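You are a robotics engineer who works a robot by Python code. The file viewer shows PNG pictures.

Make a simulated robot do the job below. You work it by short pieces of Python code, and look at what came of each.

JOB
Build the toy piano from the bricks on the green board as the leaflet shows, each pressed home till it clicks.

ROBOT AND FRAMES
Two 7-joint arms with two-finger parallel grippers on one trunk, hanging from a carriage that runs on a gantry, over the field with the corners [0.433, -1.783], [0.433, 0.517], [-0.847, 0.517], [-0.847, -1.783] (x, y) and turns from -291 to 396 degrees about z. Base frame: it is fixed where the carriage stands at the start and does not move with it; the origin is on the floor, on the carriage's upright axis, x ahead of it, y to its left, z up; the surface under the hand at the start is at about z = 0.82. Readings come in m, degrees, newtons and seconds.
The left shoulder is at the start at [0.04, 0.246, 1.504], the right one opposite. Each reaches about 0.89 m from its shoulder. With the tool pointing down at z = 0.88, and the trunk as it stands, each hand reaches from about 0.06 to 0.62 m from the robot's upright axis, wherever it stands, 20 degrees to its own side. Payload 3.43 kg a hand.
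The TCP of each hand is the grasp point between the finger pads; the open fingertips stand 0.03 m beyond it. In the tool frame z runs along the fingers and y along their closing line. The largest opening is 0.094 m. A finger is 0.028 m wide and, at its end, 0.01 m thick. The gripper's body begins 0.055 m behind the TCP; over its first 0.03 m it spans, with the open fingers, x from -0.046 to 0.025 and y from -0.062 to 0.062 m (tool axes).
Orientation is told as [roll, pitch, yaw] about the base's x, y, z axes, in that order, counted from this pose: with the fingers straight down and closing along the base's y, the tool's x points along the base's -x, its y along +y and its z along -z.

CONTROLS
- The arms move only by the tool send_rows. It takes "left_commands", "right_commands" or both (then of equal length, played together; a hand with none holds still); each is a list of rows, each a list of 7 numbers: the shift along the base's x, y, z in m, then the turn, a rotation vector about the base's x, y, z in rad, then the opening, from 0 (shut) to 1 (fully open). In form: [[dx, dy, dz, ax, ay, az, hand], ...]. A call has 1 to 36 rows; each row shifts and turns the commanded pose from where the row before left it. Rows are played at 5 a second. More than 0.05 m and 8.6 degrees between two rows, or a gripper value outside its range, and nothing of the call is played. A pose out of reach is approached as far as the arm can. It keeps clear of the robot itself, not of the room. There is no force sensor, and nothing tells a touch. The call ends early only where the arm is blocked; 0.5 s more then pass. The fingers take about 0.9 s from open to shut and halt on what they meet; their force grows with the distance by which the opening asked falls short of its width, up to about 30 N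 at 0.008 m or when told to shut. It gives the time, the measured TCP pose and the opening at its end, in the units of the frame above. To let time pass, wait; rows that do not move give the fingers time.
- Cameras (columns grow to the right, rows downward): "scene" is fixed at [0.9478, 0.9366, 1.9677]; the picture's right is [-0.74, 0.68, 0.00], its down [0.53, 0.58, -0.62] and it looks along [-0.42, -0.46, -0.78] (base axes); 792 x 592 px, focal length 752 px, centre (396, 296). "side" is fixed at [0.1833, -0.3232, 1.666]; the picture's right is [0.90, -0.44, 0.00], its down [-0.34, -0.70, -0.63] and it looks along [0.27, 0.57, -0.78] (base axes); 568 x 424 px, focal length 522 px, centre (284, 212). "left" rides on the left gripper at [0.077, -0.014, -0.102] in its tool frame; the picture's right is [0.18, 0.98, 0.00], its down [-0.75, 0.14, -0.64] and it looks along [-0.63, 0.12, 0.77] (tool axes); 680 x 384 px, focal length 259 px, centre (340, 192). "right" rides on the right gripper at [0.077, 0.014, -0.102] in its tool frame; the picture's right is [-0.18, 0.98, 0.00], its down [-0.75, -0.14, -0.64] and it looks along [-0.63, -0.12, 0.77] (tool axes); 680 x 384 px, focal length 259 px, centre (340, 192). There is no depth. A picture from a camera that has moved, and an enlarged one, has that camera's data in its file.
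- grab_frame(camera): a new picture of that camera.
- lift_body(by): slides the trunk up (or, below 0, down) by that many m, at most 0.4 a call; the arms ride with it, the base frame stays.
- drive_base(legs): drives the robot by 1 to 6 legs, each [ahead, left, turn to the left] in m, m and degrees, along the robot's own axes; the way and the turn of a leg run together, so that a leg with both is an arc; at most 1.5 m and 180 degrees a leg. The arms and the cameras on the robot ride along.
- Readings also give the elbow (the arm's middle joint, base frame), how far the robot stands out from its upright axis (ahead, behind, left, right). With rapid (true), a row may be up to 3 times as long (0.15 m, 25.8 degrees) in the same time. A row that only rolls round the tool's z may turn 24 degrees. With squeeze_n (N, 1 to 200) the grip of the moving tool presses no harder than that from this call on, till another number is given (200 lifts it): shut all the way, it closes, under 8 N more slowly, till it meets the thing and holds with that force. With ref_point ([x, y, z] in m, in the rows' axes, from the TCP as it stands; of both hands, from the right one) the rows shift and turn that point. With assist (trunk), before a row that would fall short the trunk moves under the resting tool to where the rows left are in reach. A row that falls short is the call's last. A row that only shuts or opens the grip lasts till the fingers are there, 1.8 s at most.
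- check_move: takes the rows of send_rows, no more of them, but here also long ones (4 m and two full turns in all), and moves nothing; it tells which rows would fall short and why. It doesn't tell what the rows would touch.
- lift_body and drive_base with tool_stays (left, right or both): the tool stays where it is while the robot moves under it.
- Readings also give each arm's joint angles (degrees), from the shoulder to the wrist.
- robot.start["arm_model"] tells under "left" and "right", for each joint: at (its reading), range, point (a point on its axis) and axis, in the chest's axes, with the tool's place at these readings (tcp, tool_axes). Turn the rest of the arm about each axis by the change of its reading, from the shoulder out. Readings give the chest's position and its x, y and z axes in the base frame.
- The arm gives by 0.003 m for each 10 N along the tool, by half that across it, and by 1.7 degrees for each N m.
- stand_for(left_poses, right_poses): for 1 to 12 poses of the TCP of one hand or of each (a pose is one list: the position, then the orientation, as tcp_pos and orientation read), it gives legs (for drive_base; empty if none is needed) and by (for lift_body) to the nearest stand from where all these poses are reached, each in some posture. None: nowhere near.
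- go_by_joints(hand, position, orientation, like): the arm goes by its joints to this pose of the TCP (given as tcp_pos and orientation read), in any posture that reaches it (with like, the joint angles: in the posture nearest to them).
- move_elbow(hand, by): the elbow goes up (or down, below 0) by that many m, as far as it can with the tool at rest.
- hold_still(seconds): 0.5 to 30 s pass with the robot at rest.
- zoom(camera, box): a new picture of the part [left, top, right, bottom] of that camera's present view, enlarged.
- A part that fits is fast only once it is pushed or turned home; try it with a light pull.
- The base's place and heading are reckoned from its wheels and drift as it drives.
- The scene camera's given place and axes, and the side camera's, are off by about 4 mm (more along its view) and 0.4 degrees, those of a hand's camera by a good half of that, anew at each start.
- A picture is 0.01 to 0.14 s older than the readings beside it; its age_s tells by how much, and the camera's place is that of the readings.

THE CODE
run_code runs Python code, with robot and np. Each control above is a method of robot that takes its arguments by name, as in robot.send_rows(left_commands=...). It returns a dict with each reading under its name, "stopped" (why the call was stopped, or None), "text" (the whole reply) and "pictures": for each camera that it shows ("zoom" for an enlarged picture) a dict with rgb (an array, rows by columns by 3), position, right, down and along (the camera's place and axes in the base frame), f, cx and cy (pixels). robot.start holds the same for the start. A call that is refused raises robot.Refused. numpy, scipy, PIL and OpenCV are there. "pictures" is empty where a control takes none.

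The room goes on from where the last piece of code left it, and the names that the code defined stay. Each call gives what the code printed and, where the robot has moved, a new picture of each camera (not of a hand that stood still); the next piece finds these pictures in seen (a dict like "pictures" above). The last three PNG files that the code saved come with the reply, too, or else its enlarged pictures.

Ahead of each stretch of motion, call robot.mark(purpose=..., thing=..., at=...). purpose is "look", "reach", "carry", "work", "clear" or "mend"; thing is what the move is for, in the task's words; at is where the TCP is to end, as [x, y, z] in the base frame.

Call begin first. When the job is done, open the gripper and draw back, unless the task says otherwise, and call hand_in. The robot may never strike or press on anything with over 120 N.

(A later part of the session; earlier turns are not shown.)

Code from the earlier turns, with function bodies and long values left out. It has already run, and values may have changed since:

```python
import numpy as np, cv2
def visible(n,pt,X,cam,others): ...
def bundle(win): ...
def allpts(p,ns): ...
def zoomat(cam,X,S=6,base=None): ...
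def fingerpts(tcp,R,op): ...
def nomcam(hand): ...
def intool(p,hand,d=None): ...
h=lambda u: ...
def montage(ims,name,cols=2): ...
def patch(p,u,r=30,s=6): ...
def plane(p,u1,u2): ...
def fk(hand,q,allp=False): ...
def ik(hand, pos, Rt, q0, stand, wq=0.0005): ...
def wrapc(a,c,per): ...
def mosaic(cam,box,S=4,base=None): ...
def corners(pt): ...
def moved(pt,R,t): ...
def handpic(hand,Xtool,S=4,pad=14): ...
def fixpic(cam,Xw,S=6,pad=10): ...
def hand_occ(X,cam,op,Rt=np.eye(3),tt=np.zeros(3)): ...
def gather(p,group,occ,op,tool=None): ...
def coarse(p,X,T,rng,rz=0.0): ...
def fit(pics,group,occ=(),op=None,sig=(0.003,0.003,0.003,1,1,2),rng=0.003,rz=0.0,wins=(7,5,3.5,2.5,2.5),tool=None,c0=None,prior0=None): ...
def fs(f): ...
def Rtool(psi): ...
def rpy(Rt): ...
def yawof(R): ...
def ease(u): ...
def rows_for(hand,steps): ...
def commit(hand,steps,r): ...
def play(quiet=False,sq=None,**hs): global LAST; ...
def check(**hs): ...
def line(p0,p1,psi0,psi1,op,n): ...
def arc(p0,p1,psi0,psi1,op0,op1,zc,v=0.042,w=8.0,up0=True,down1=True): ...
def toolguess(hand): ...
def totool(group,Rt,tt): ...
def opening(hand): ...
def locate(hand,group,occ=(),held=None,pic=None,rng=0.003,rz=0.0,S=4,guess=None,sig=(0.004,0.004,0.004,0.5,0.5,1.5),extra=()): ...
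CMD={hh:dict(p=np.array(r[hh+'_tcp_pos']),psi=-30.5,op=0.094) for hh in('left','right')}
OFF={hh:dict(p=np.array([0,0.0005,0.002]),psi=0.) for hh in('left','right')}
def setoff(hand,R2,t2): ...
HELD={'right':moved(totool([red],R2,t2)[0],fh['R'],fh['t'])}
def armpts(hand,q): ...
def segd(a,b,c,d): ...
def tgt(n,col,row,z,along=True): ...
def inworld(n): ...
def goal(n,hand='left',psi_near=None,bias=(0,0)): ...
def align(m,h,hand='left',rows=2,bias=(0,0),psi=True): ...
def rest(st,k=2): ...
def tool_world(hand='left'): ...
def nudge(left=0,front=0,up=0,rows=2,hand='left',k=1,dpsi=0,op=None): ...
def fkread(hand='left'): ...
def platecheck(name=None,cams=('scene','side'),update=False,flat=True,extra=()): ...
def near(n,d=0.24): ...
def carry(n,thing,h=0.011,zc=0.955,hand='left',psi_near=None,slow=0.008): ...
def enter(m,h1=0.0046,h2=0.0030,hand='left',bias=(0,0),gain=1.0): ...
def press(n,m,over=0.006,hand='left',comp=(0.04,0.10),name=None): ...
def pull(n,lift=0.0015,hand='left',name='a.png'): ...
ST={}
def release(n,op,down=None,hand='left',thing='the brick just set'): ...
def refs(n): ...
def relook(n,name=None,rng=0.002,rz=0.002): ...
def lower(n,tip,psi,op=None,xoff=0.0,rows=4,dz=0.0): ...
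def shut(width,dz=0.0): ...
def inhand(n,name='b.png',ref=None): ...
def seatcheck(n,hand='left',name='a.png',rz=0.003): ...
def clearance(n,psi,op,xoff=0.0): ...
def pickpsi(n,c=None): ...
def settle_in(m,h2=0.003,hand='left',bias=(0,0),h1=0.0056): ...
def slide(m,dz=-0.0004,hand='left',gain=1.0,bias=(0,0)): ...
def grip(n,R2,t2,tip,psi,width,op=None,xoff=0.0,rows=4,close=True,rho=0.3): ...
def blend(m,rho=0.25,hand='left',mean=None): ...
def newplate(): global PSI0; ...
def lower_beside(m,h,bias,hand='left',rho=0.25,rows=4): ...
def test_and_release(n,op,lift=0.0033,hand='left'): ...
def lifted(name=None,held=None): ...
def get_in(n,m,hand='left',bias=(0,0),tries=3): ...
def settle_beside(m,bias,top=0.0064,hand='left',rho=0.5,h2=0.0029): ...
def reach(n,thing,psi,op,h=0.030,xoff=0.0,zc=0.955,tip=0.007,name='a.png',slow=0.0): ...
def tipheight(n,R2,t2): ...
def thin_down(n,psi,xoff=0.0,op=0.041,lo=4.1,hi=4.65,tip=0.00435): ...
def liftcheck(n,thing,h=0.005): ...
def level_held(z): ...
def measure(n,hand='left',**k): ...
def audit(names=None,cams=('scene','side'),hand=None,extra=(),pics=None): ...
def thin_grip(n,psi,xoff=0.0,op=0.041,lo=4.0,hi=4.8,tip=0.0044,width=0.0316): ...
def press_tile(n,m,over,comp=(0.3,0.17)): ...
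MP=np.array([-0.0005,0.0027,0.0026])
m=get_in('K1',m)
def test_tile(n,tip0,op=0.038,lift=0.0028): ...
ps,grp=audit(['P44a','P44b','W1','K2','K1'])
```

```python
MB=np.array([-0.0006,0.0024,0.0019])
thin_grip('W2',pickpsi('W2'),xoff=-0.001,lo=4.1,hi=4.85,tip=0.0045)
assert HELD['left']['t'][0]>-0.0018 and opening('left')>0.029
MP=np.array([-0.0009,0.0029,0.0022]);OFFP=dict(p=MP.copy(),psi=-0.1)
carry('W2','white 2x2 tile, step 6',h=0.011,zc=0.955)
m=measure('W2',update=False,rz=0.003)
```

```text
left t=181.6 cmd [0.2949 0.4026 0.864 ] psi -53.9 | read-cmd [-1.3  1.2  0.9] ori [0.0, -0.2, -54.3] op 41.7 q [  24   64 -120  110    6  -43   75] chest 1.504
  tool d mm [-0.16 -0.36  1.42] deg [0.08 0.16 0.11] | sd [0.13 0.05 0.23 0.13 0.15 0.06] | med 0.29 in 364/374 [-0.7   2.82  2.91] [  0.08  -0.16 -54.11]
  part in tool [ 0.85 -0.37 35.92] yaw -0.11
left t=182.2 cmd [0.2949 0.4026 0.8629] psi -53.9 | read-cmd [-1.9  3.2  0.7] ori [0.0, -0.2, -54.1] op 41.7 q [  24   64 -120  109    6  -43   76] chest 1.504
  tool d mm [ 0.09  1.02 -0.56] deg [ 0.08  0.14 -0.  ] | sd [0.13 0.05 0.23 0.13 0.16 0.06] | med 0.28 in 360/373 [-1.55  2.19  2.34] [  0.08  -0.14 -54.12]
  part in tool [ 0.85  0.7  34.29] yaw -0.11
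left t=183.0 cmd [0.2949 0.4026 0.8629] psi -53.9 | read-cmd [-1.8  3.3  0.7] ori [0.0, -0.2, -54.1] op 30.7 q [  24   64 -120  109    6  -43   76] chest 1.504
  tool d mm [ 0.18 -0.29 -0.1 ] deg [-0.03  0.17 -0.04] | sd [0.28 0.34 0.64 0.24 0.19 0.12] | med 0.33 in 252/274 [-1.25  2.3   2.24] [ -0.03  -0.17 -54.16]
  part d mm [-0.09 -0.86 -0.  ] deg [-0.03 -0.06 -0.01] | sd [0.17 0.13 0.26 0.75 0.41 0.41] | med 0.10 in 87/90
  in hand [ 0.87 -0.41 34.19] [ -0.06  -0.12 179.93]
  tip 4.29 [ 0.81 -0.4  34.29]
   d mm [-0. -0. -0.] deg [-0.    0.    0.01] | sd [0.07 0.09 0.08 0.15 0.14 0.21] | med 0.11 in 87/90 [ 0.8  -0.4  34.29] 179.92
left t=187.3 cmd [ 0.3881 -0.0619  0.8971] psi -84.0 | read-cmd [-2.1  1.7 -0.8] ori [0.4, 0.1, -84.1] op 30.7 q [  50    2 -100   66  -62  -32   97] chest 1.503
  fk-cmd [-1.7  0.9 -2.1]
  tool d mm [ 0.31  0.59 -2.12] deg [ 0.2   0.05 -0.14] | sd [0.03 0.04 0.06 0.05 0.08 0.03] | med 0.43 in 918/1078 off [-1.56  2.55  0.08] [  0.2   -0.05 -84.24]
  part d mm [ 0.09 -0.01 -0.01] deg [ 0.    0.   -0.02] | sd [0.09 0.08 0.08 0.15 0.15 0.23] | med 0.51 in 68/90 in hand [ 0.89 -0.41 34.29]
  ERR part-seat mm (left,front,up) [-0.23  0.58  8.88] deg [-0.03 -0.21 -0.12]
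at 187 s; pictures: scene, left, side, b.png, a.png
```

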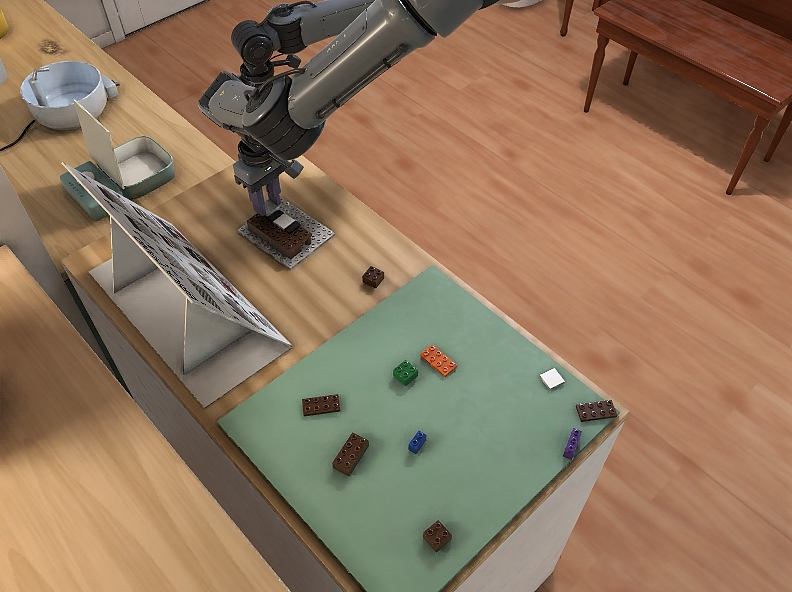

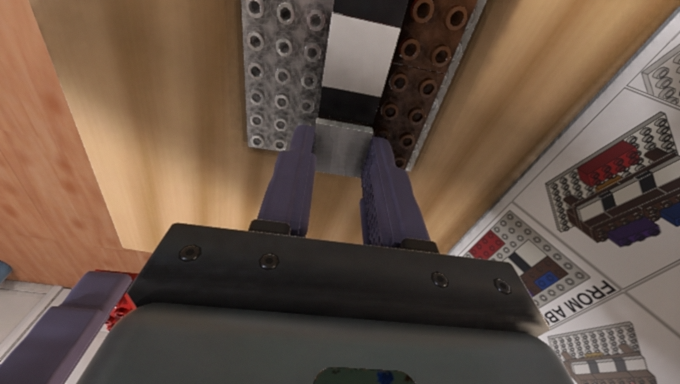

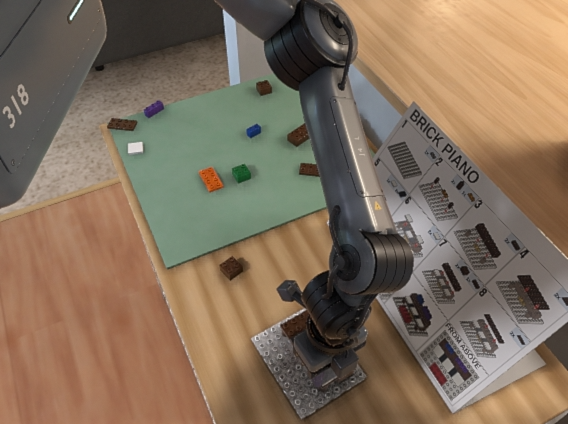

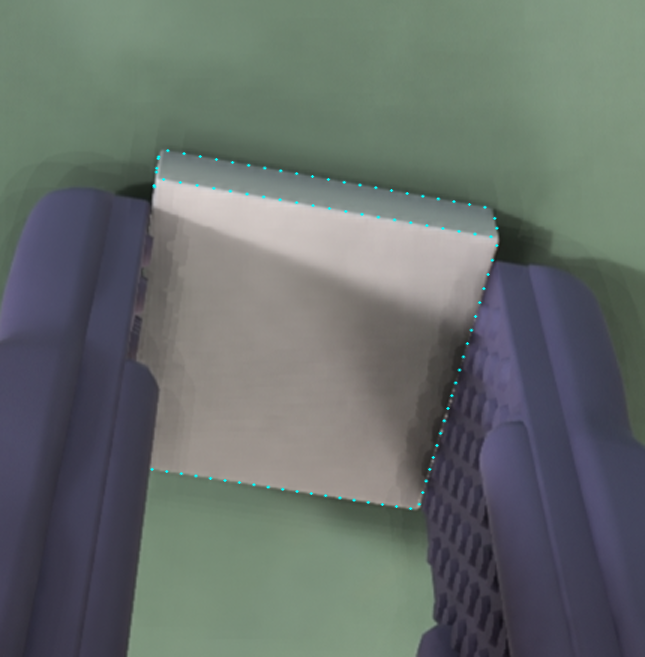

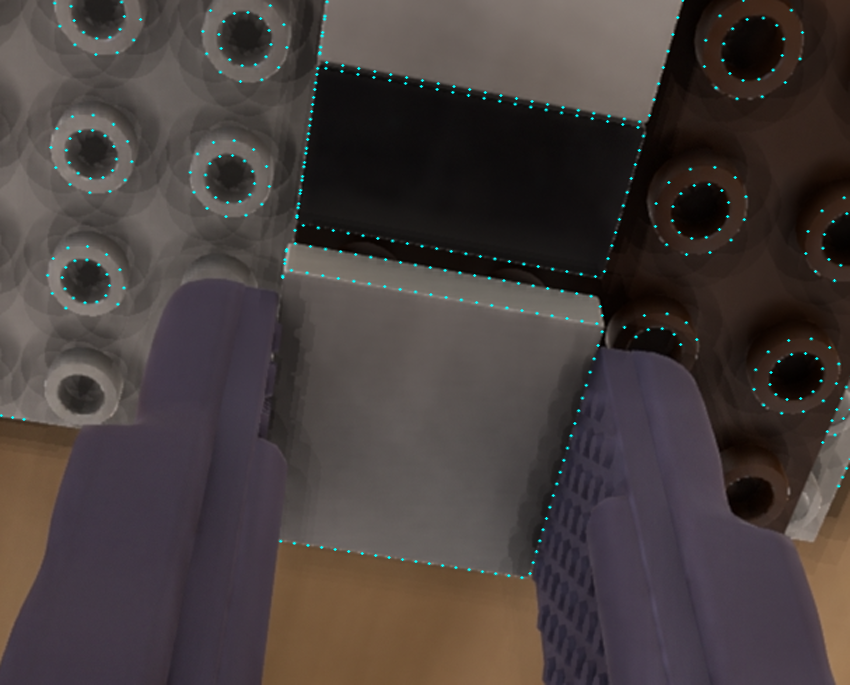

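```python
robot.mark(purpose='work',thing='press the white tile home',at=list(map(float,goal('W2')[1])))
settle_beside(m,(-0.0009,0),rho=0.5)
m=measure('W2',rng=0.001,rz=0.003,update=False,name='b.png')
m=get_in('W2',m)
R2,t2,fh=press_tile('W2',m,0.006)
```

```text
left t=188.6 cmd [ 0.3883 -0.0618  0.89  ] psi -83.9 | read-cmd [-1.5  0.4 -0. ] ori [0.3, 0.1, -84.1] op 30.7 q [  50    2 -100   65  -61  -32   96] chest 1.503
  tool d mm [-0.44 -0.32  2.18] deg [ 0.19  0.05 -0.25] | sd [0.03 0.04 0.06 0.05 0.07 0.03] | med 0.40 in 883/1023 off [-1.4   3.04  2.26] [  0.19  -0.05 -84.37]
  part d mm [ 0.11 -0.07 -0.  ] deg [ 0.01 -0.03  0.03] | sd [0.09 0.1  0.08 0.15 0.14 0.24] | med 0.43 in 62/66 in hand [ 0.91 -0.47 34.29]
  ERR part-seat mm (left,front,up) [0.35 0.2  4.02] deg [-0.06 -0.19 -0.3 ]
left t=189.5 cmd [ 0.3886 -0.0621  0.8896] psi -83.6 | read-cmd [-1.8  0.7  0.4] ori [0.3, 0.1, -83.6] op 30.7 q [  50    2 -100   65  -61  -32   96] chest 1.503
  tool d mm [-0.32  0.12  0.41] deg [0.2  0.05 0.12] | sd [0.03 0.04 0.06 0.05 0.07 0.03] | med 0.41 in 888/1019 off [-1.66  3.36  2.67] [  0.2   -0.05 -83.95]
  part d mm [ 0.1  -0.06 -0.  ] deg [ 0.   -0.03  0.01] | sd [0.08 0.1  0.08 0.15 0.14 0.24] | med 0.40 in 63/66 in hand [ 0.9  -0.46 34.29]
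  ERR part-seat mm (left,front,up) [0.34 0.21 4.03] deg [-0.06 -0.21  0.13]
left t=190.4 cmd [ 0.3888 -0.0624  0.8886] psi -83.7 | read-cmd [-1.9  1.   1.1] ori [0.2, 0.1, -83.6] op 30.7 q [  50    2 -100   65  -61  -32   96] chest 1.503
  tool d mm [-0.3   0.08  0.69] deg [0.18 0.03 0.13] | sd [0.03 0.04 0.06 0.05 0.07 0.03] | med 0.42 in 882/1018 off [-1.87  3.65  3.36] [  0.18  -0.03 -83.95]
  part d mm [ 0.06 -0.06 -0.01] deg [ 0.   -0.04  0.02] | sd [0.09 0.09 0.08 0.15 0.14 0.24] | med 0.48 in 62/66 in hand [ 0.87 -0.46 34.29]
  ERR part-seat mm (left,front,up) [0.29 0.2  3.73] deg [-0.05 -0.19  0.13]
left t=191.3 cmd [ 0.3876 -0.0607  0.8789] psi -83.7 | read-cmd [-0.7 -1.2  7.2] ori [0.4, -0.1, -83.8] op 30.7 q [  49    1 -100   64  -60  -32   95] chest 1.505
  tool d mm [ 2.21 -0.09  0.07] deg [ 0.28  0.2  -0.08] | sd [0.02 0.04 0.06 0.05 0.08 0.03] | med 0.41 in 882/1021 [-0.51 -0.13  9.44] tip over seat 4.36
  part d mm [-0.01 -0.04 -0.12] deg [-0.16 -0.02 -0.  ] | sd [0.08 0.07 0.22 0.75 0.92 0.1 ] | med 0.53 in 38/45  => height over seat 0.12
at 191 s; pictures: scene, left, side, b.png, a.png
```

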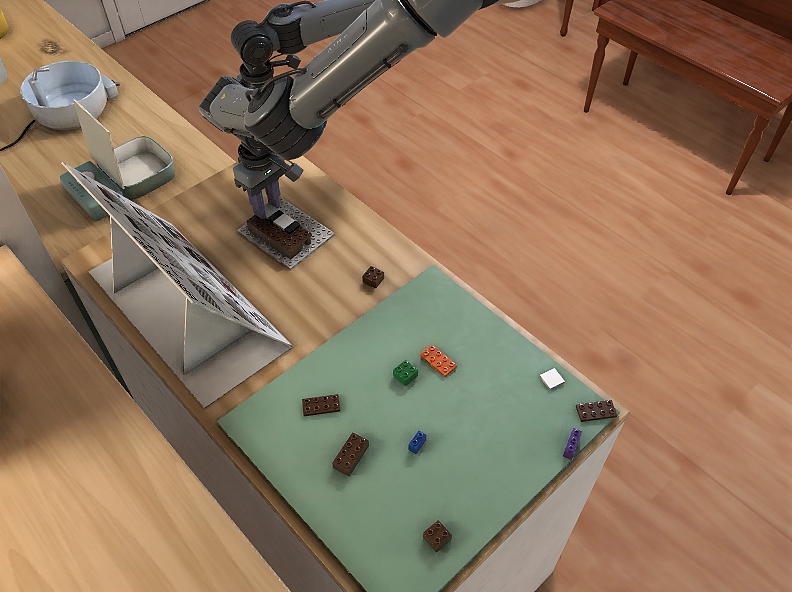

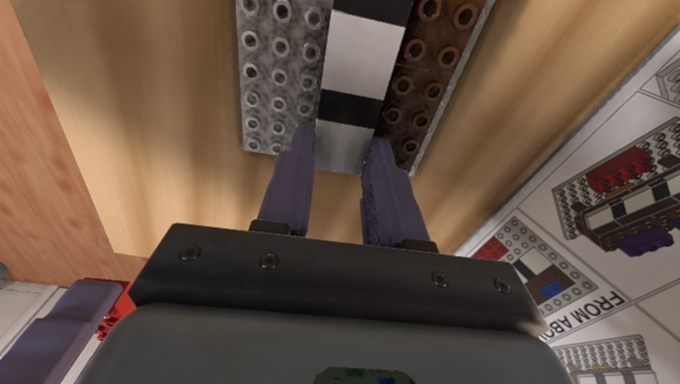

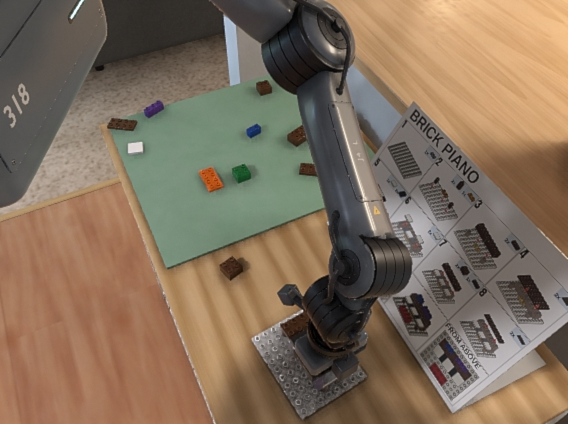

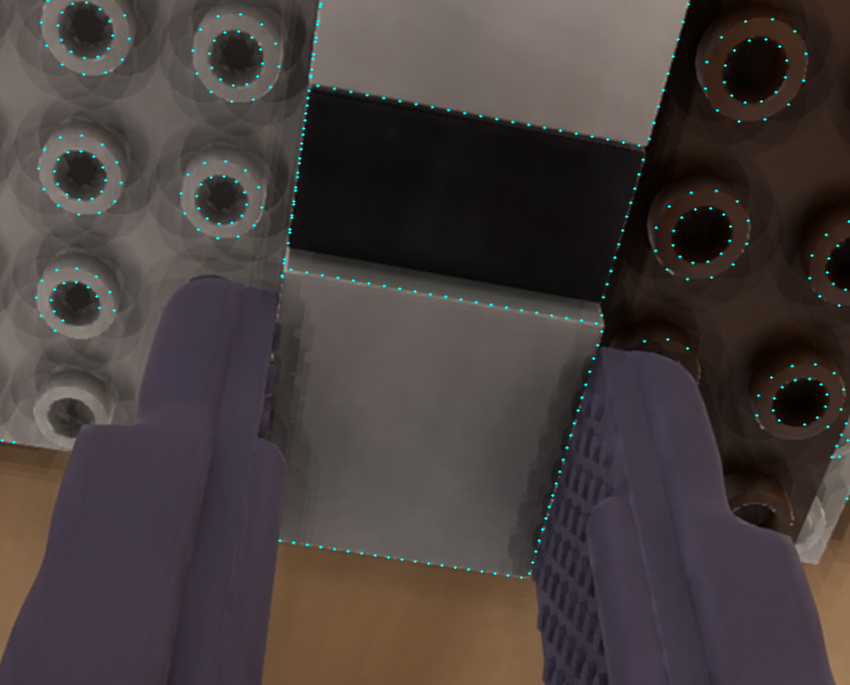

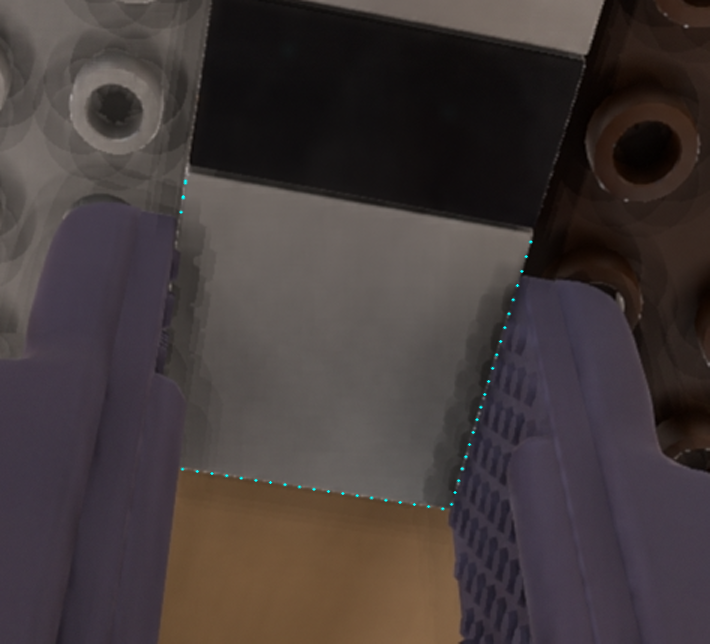

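```python
test_tile('W2',4.36,lift=0.0022)
R2,t2=reach('W3','last white 2x2 tile, step 6',pickpsi('W3'),0.044,h=0.010,xoff=0.001,zc=0.955,tip=0.0044,slow=0.008)
ps,grp=audit(['P44a','P44b','W1','K2','K1','W2'])
```

```text
left t=192.3 cmd [ 0.3888 -0.0624  0.8871] psi -83.7 | read-cmd [-1.8  0.7 -2. ] ori [0.3, 0.1, -83.8] op 30.7 q [  49    2 -100   64  -61  -32   95] chest 1.502
  plate d mm [-0.04  1.3   0.  ] deg [ 0.06 -0.07  0.29] | sd [0.03 0.03 0.04 0.04 0.04 0.02] | med 0.25 in 3503/3848
  tool d mm [ 2.08 -0.09  0.37] deg [ 0.19  0.08 -0.01] | sd [0.02 0.04 0.06 0.05 0.08 0.03] | med 0.41 in 875/1021 [-1.67  1.63  1.53] tip over seat 4.66
  part d mm [-0.   -0.03 -0.16] deg [-0.17  0.01 -0.  ] | sd [0.08 0.07 0.21 0.74 0.92 0.1 ] | med 0.54 in 34/45  => height over seat 0.16
  PULL: base rose -0.04 mm there; hand rose against the build by 0.30
left t=193.3 cmd [ 0.3888 -0.0624  0.8886] psi -83.7 | read-cmd [-1.9  0.8  0. ] ori [0.2, 0.2, -83.8] op 30.7 q [  50    1 -100   64  -61  -32   95] chest 1.502
  plate d mm [0.81 0.14 0.58] deg [-0.33 -0.11  0.36] | sd [0.03 0.03 0.04 0.04 0.04 0.02] | med 0.25 in 3468/3818
  tool d mm [ 2.07 -0.09  0.6 ] deg [ 0.2  -0.34 -0.03] | sd [0.02 0.03 0.06 0.05 0.07 0.03] | med 0.41 in 896/1056 [-1.66  1.41  0.25] tip over seat 4.88
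  part d mm [-0.   -0.03 -0.13] deg [-0.14 -0.41 -0.  ] | sd [0.08 0.07 0.18 0.63 0.37 0.1 ] | med 0.21 in 56/66  => height over seat 0.13
  PULL: base rose 0.87 mm there; hand rose against the build by 0.52
Traceback (most recent call last):
  File "code83", line 2, in <module>
    test_tile('W2',4.36,lift=0.0022)
    ~~~~~~~~~^^^^^^^^^^^^^^^^^^^^^^^
  File "code80", line 10, in test_tile
    if h>0.4: raise RuntimeError('came loose')
              ^^^^^^^^^^^^^^^^^^^^^^^^^^^^^^^^
RuntimeError: came loose
at 193 s; pictures: scene, side, 1877_zoom.png, 1878_zoom.png, 1879_zoom.png
```

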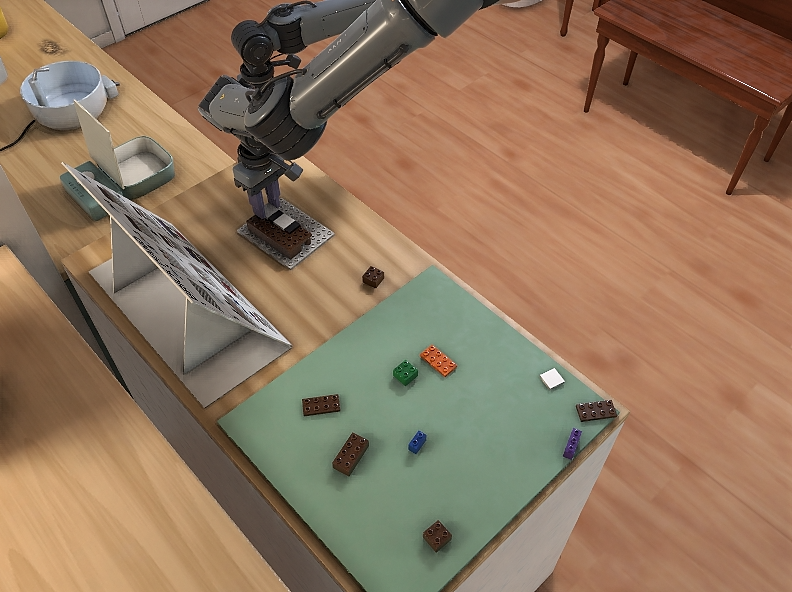

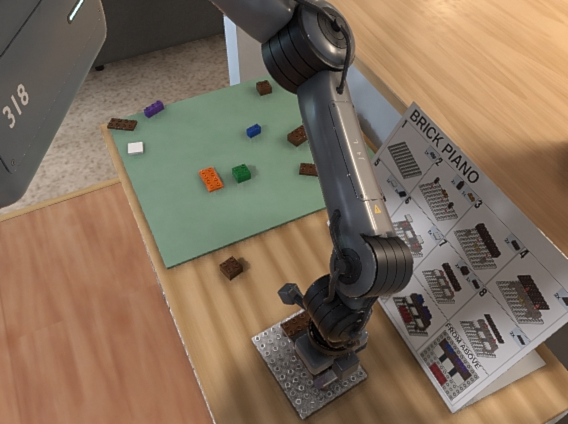

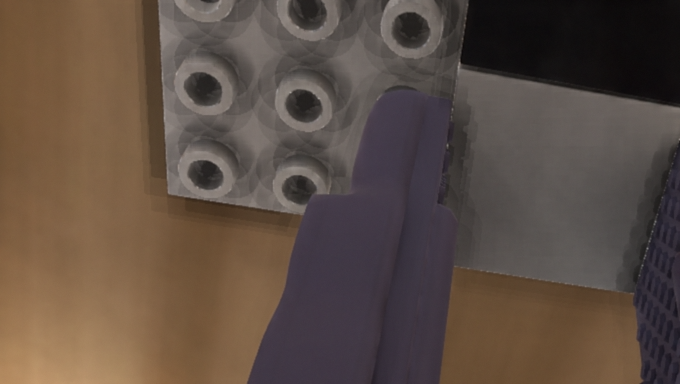

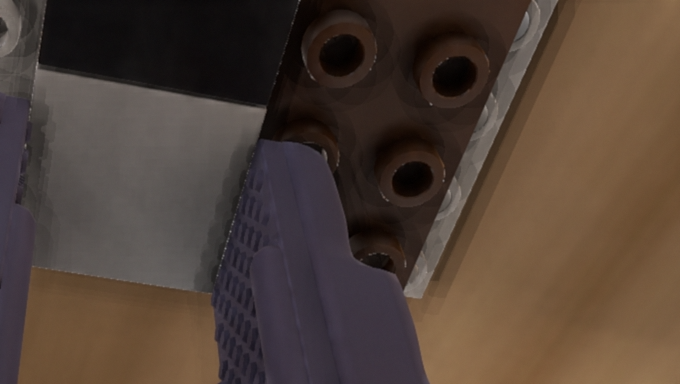

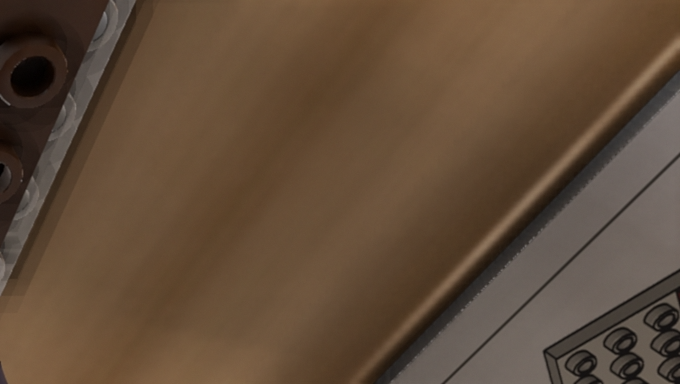

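```python
release('W2',0.038,down=0.0012)
R2,t2=reach('W3','last white 2x2 tile, step 6',pickpsi('W3'),0.044,h=0.010,xoff=0.001,zc=0.955,tip=0.0044,slow=0.008)
ps,grp=audit(['P44a','P44b','W1','K2','K1','W2'])
```

```text
left t=199.5 cmd [0.2615 0.5993 0.869 ] psi -105.1 | read-cmd [-0.9  1.7 -0.5] ori [0.0, 0.1, -104.9] op 43.5 q [   5   73 -122   94   27  -21   15] chest 1.506
  plate d mm [0.83 0.49 0.01] deg [ 0.   -0.    0.34] | sd [0.02 0.02 0.02 0.01 0.01 0.02] | med 0.26 in 5192/5499
  tool d mm [-0.35 -0.4  -1.4 ] deg [-0.08  0.02  0.24] | sd [0.1  0.06 0.25 0.37 0.36 0.08] | med 0.18 in 150/163 [-0.09  2.63  0.5 ] [  -0.08   -0.02 -104.98]
  part in tool [-1.34 -0.39 38.6 ] yaw -0.24
  base d mm [ 0.02  0.02 -0.02] deg [ 0.02 -0.02  0.  ] | sd [0.02 0.03 0.04 0.04 0.05 0.02] | med 0.20 in 2903/2993
  P44a  d mm [-0.04 -0.01  0.12] deg [-0.21 -0.26  0.02] | sd [0.07 0.06 0.14 0.22 0.38 0.11] | med 0.17 in 635/661
  P44b  d mm [ 0.   -0.02  0.15] deg [ 0.3  -0.4  -0.07] | sd [0.05 0.05 0.07 0.19 0.18 0.09] | med 0.15 in 921/942
  W1    d mm [0.02 0.02 0.07] deg [ 0.25 -0.23 -0.01] | sd [0.09 0.1  0.16 0.59 0.56 0.18] | med 0.22 in 190/193
  K2    d mm [-0.02  0.25 -0.  ] deg [-0.55 -0.39 -0.  ] | sd [0.12 0.14 0.22 0.85 0.68 0.2 ] | med 0.35 in 96/110
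  K1    d mm [ 0.02 -0.04  0.19] deg [ 0.17 -0.26  0.01] | sd [0.11 0.12 0.17 0.81 0.62 0.19] | med 0.46 in 143/179
  W2    d mm [ 0.01 -0.    0.16] deg [ 0.05 -0.26  0.02] | sd [0.09 0.09 0.15 0.58 0.55 0.18] | med 0.23 in 216/222
at 200 s; pictures: scene, left, side, a.png
```

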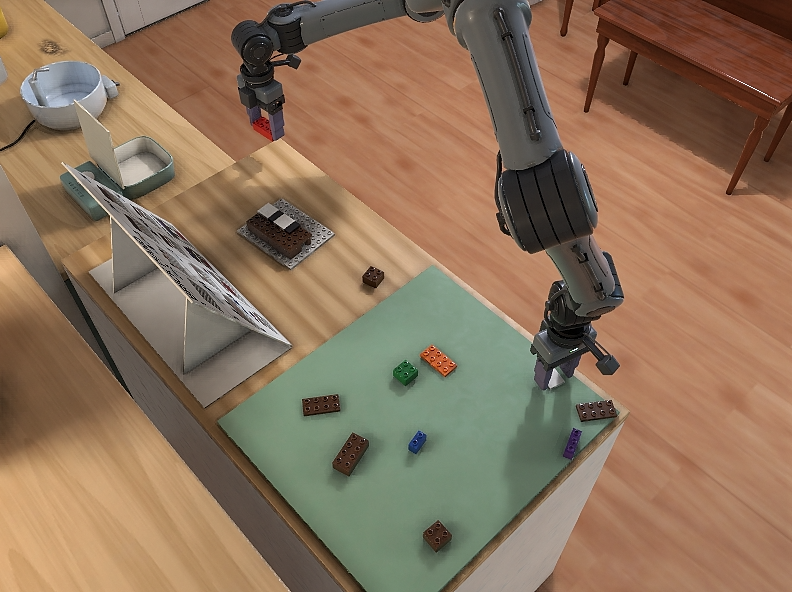

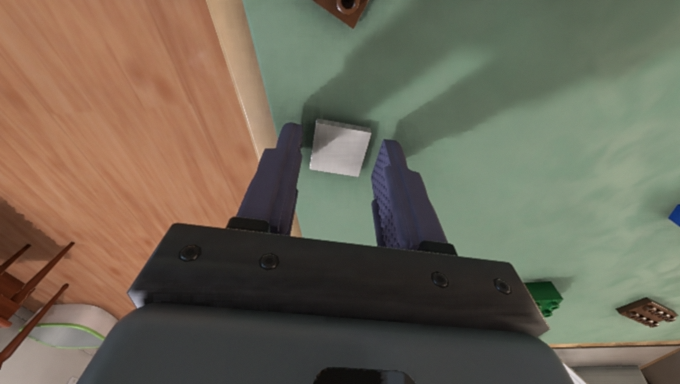

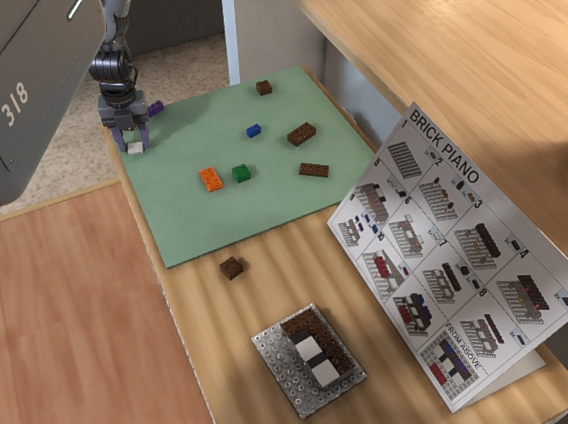

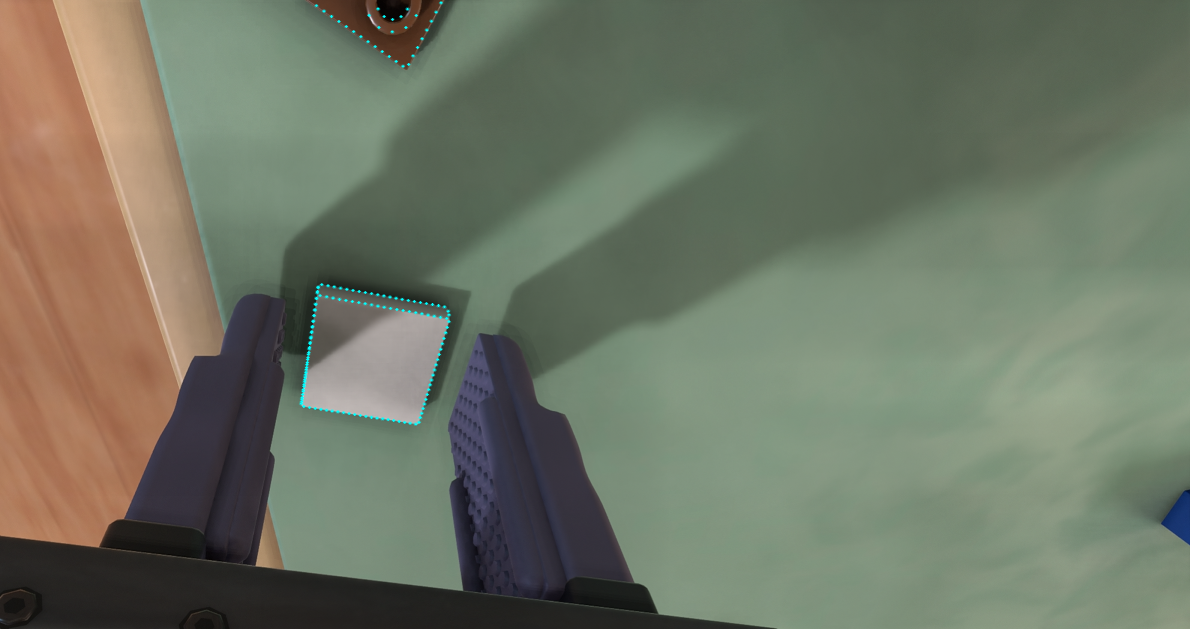

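```python
MB=np.array([-0.0006,0.0024,0.0021])
thin_grip('W3',pickpsi('W3'),xoff=0.002,lo=4.2,hi=4.85,tip=0.0045)
assert HELD['left']['t'][0]<0.0008 and opening('left')>0.029
MP=np.array([-0.0012,0.0029,0.0022]);OFFP=dict(p=MP.copy(),psi=-0.2)
carry('W3','last white 2x2 tile, step 6',h=0.011,zc=0.955)
m=measure('W3',update=False,rz=0.003)
```

```text
left t=200.6 cmd [0.2614 0.6001 0.8645] psi -105.3 | read-cmd [-0.3  2.1 -0.3] ori [0.0, 0.2, -105.3] op 40.6 q [   4   72 -122   93   27  -20   15] chest 1.506
  tool d mm [-1.   -0.12  0.3 ] deg [-0.    0.06  0.05] | sd [0.13 0.05 0.26 0.36 0.36 0.08] | med 0.35 in 160/171 [0.15 3.53 1.28] [  -0.     -0.06 -105.18]
  part in tool [-3.   -0.12 34.8 ] yaw -0.05
left t=201.4 cmd [0.2614 0.6001 0.8645] psi -105.3 | read-cmd [-0.4  2.2 -0.3] ori [0.0, 0.2, -105.3] op 30.5 q [   4   72 -122   93   27  -20   16] chest 1.506
  tool d mm [-0.42 -0.67  0.96] deg [-0.07  0.06  0.68] | sd [0.29 0.63 2.04 0.48 0.49 0.48] | med 0.44 in 37/41 [0.95 3.79 2.24] [  -0.07   -0.06 -104.5 ]
  part d mm [-0.07  0.68 -0.12] deg [-0.02 -0.75 -0.63] | sd [0.2  0.15 0.29 0.85 0.47 0.54] | med 0.38 in 69/72
  in hand [-3.52 -0.15 35.65] [  0.69   0.1  -90.1 ]
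  tip 4.80 [-2.99 -0.25 34.8 ]
   d mm [ 0.02 -0.11 -0.  ] deg [-0.01 -0.02 -0.05] | sd [0.07 0.09 0.08 0.15 0.14 0.22] | med 0.29 in 82/84 [-2.98 -0.36 34.8 ] -90.05
left t=206.4 cmd [0.3788 0.0378 0.8976] psi -83.6 | read-cmd [-0.4  1.8 -0.9] ori [0.0, 0.2, -83.8] op 30.5 q [ 44  19 -97  87 -63 -41  98] chest 1.504
  fk-cmd [-0.6  1.1 -0.9]
  tool d mm [ 0.02 -0.99 -1.1 ] deg [ 0.05 -0.06 -0.  ] | sd [0.06 0.08 0.09 0.09 0.09 0.04] | med 0.36 in 888/989 off [-0.23  2.95  1.1 ] [  0.05   0.06 -83.78]
  part d mm [-0.15  0.13 -0.01] deg [0.   0.02 0.02] | sd [0.09 0.1  0.08 0.15 0.14 0.24] | med 0.53 in 63/84 in hand [-3.13 -0.23 34.79]
  ERR part-seat mm (left,front,up) [-0.16 -1.13  9.9 ] deg [-0.05 -0.07 -0.02]
at 206 s; pictures: scene, left, side, b.png, a.png
```

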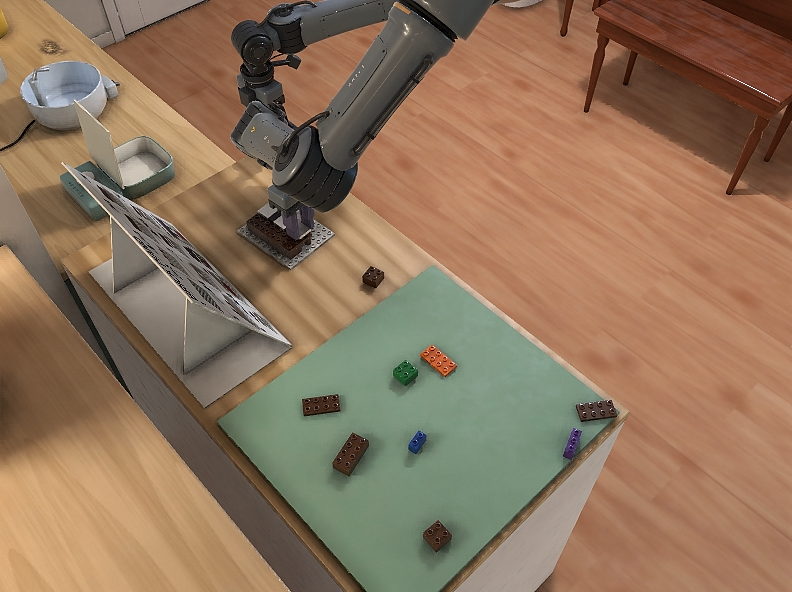

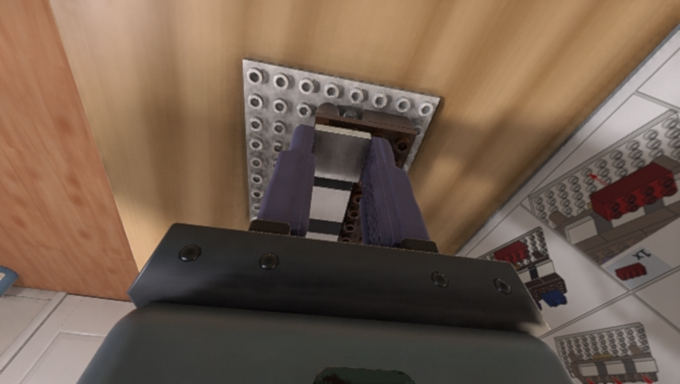

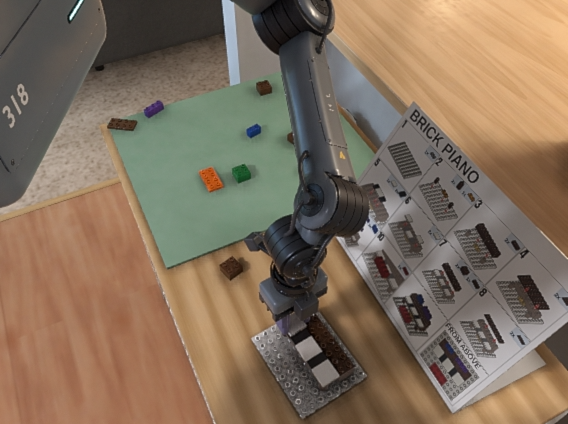

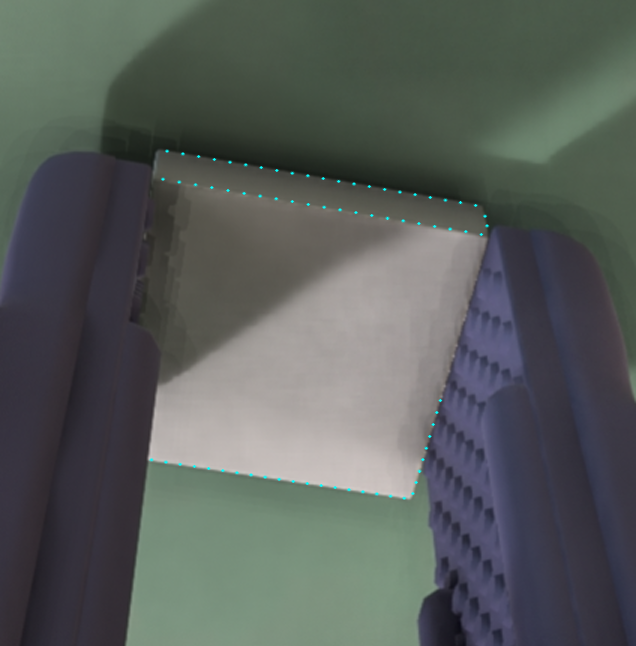

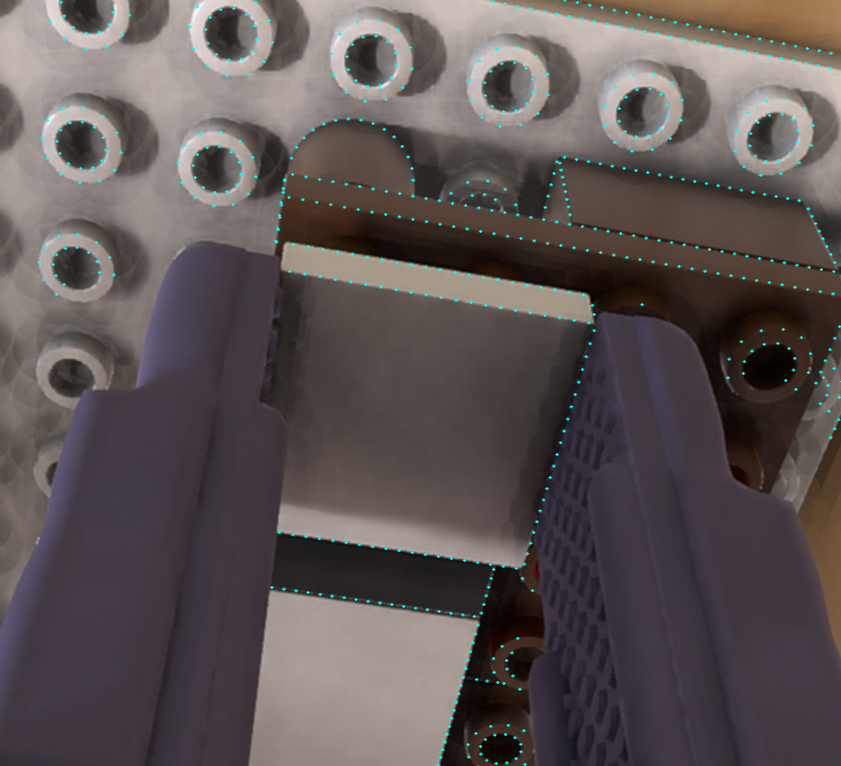

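```python
robot.mark(purpose='work',thing='press the white tile home',at=list(map(float,goal('W3')[1])))
def get_in(n,m,hand='left',bias=(0,0),tries=3):
    ok=lambda m:(m['e'][2]<0.00385 and np.hypot(*m['e'][:2])<0.0005) or (m['e'][2]<0.0042 and np.hypot(*m['e'][:2])<0.00025)
    for k in range(tries):
        z=m['e'][2];lat=np.hypot(*m['e'][:2])
        if ok(m): return m
        if z>0.0062: settle_in(blend(m,0.5,hand) if hand=='left' else m,hand=hand,bias=bias)
        elif z>0.0044: enter(m,hand=hand,bias=bias,h2=0.0028)
        else: slide(m,hand=hand,bias=bias,dz=-0.0005 if lat>0.0006 else -0.0012)
        m=measure(n,hand,rng=0.001,rz=0.002,update=False)
    if ok(m): return m
    raise RuntimeError('not entered')
settle_beside(m,(0.0009,0),rho=0.5,h2=0.0026)
m=measure('W3',rng=0.001,rz=0.003,update=False,name='b.png')
m=get_in('W3',m)
R2,t2,fh=press_tile('W3',m,0.005)
```

```text
left t=207.6 cmd [0.3781 0.0379 0.8897] psi -83.6 | read-cmd [0.3 2.3 1.1] ori [0.0, 0.2, -83.8] op 30.5 q [ 44  18 -98  86 -62 -41  96] chest 1.504
  tool d mm [-0.24  0.44  1.19] deg [ 0.13 -0.02 -0.03] | sd [0.06 0.07 0.09 0.09 0.11 0.04] | med 0.40 in 822/921 off [-0.77  3.13  2.29] [  0.13   0.02 -83.79]
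  part d mm [-0.53  0.02 -0.01] deg [-0.   -0.01 -0.03] | sd [0.09 0.11 0.08 0.15 0.14 0.24] | med 0.38 in 55/84 in hand [-3.51 -0.33 34.78]
  ERR part-seat mm (left,front,up) [-0.2   0.08  3.25] deg [-0.14 -0.    0.02]
left t=208.5 cmd [0.3771 0.0393 0.8815] psi -83.6 | read-cmd [0.6 1.2 5.5] ori [0.2, 0.0, -83.7] op 30.5 q [ 44  18 -98  85 -60 -41  96] chest 1.504
  tool d mm [ 0.04 -0.09 -0.18] deg [ 0.17  0.09 -0.01] | sd [0.06 0.07 0.08 0.09 0.12 0.04] | med 0.36 in 792/886 [0.24 1.75 7.11] tip over seat 4.60
  part d mm [ 0.   -0.02 -0.3 ] deg [-0.22 -0.17 -0.  ] | sd [0.08 0.07 0.17 0.6  0.37 0.1 ] | med 0.50 in 68/84  => height over seat 0.30
at 209 s; pictures: scene, left, side, b.png, a.png
```

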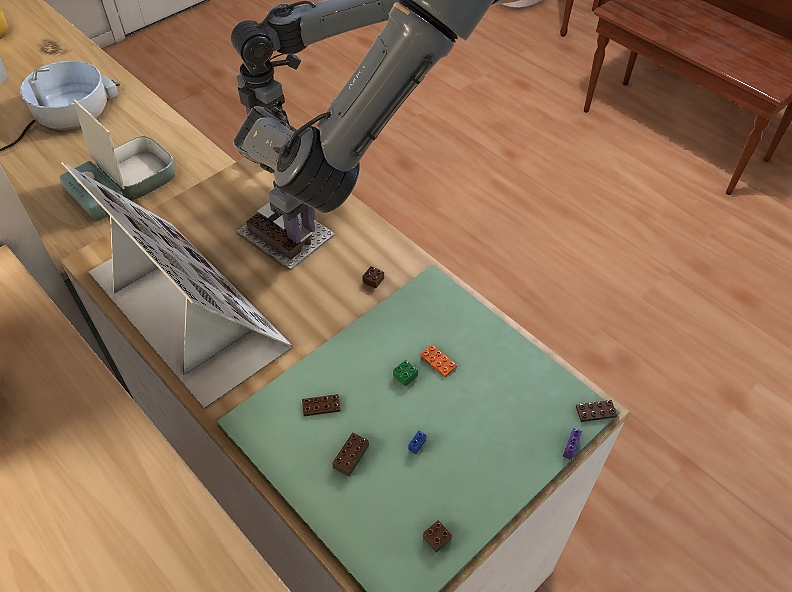

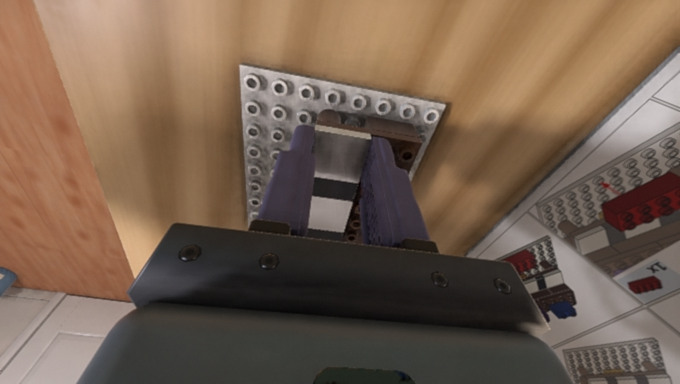

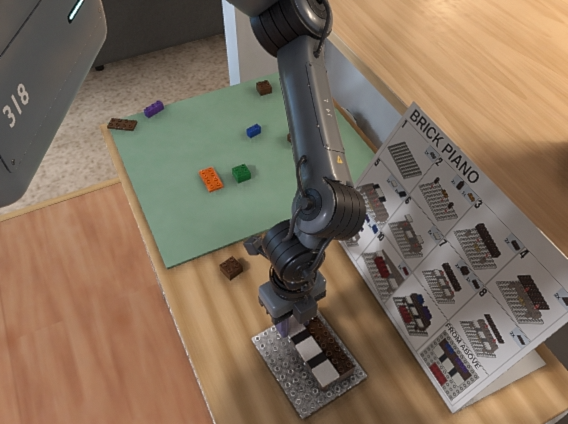

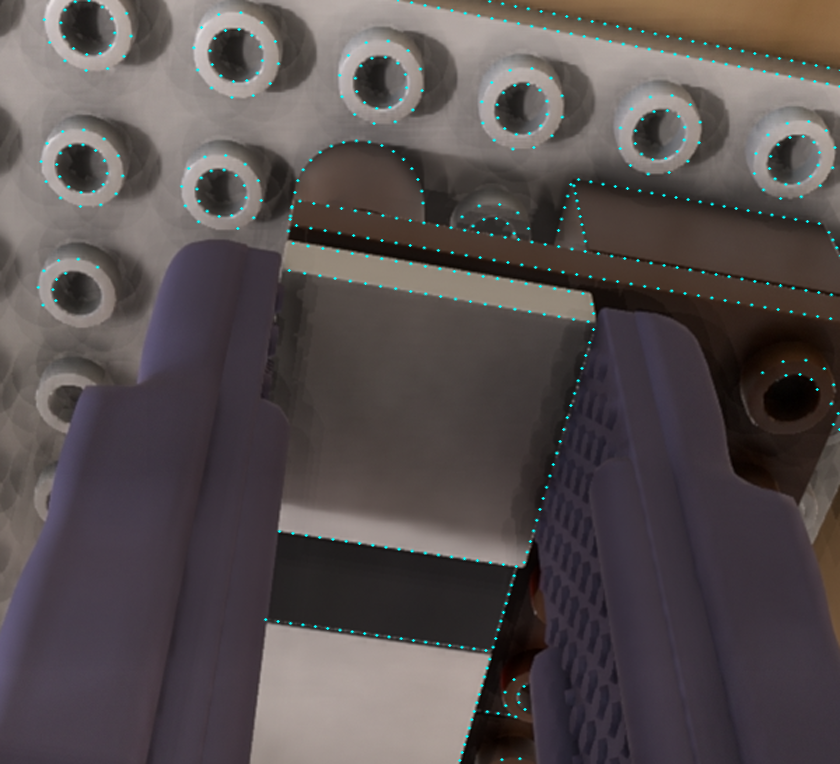

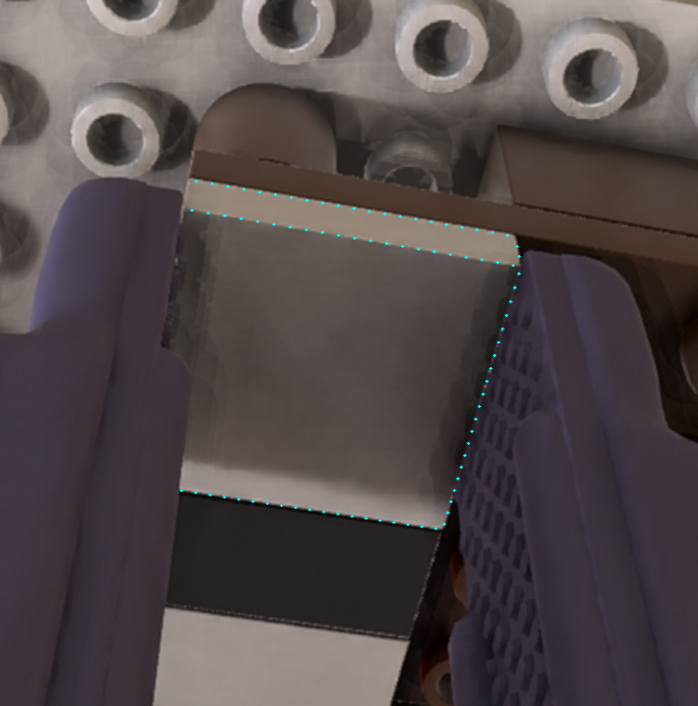

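```python
def test_tile(n,h0,op=0.038,lift=0.003):
    for k in range(2):
        c=CMD['left'];e=ST['seat']+[0,0,lift+0.0015*k]
        robot.mark(purpose='work',thing='light pull to test the fit',at=list(map(float,goal(n)[1])))
        play(left=rest(line(c['p'],e,c['psi'],c['psi'],c['op'],3),1));OFF['left']['p']=ST['off']-[0,0,lift+0.0015*k]
        f=lifted(held=n);R2,t2,fh=seatcheck(n,name='b.png')
        T=inworld(n);up=(f['R']@T['t']+f['t']-T['t'])[2]*1000;h=-fh['x'][2]*1000-h0
        print('  PULL: base rose %.2f mm there; tile rose against the build by %.2f'%(up,h))
        if h>0.3: raise RuntimeError('came loose')
        if up>0.3:break
    else: raise RuntimeError('not proven')
    release(n,op,down=up/1000+0.0003)
test_tile('W3',0.3)
R2,t2=reach('B22a','brown 2x2 brick, step 7',pickpsi('B22a'),0.046,h=0.028,zc=0.945,tip=0.009)
```

```text
left t=209.4 cmd [0.3781 0.0379 0.8895] psi -83.6 | read-cmd [-1.8  3.2 -0.7] ori [0.2, 0.2, -83.8] op 30.5 q [ 44  18 -97  86 -61 -41  96] chest 1.504
  plate d mm [-0.49  0.72  0.99] deg [ 0.69 -0.01 -0.  ] | sd [0.03 0.04 0.04 0.05 0.05 0.02] | med 0.28 in 3604/3862
  tool d mm [ 0.05 -0.09  0.04] deg [ 0.07  0.61 -0.02] | sd [0.05 0.07 0.08 0.09 0.11 0.04] | med 0.32 in 824/892 [-0.74  3.4  -0.67] tip over seat 4.82
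  part d mm [ 0.   -0.01 -0.32] deg [-0.21 -0.11 -0.  ] | sd [0.08 0.07 0.17 0.6  0.36 0.1 ] | med 0.47 in 63/84  => height over seat 0.32
  PULL: base rose 1.57 mm there; tile rose against the build by 0.02
left t=213.0 cmd [0.3339 0.2052 0.8779] psi -74.0 | read-cmd [-2.   3.5  1.7] ori [0.0, 0.2, -74.1] op 51.4 q [  35   42 -105  107  -42  -51   93] chest 1.504
  plate d mm [0.33 0.87 0.02] deg [ 0.   -0.   -0.05] | sd [0.02 0.02 0.02 0.01 0.01 0.02] | med 0.27 in 4993/5337
  tool d mm [-1.46  0.59  0.95] deg [-0.06 -0.06 -0.02] | sd [0.19 0.07 0.32 0.23 0.27 0.19] | med 0.20 in 210/244 [-1.52  3.62  3.06] [ -0.06   0.06 -74.18]
  part in tool [-1.48  0.61 58.95] yaw 0.02
at 213 s; pictures: scene, left, side, b.png, a.png
```

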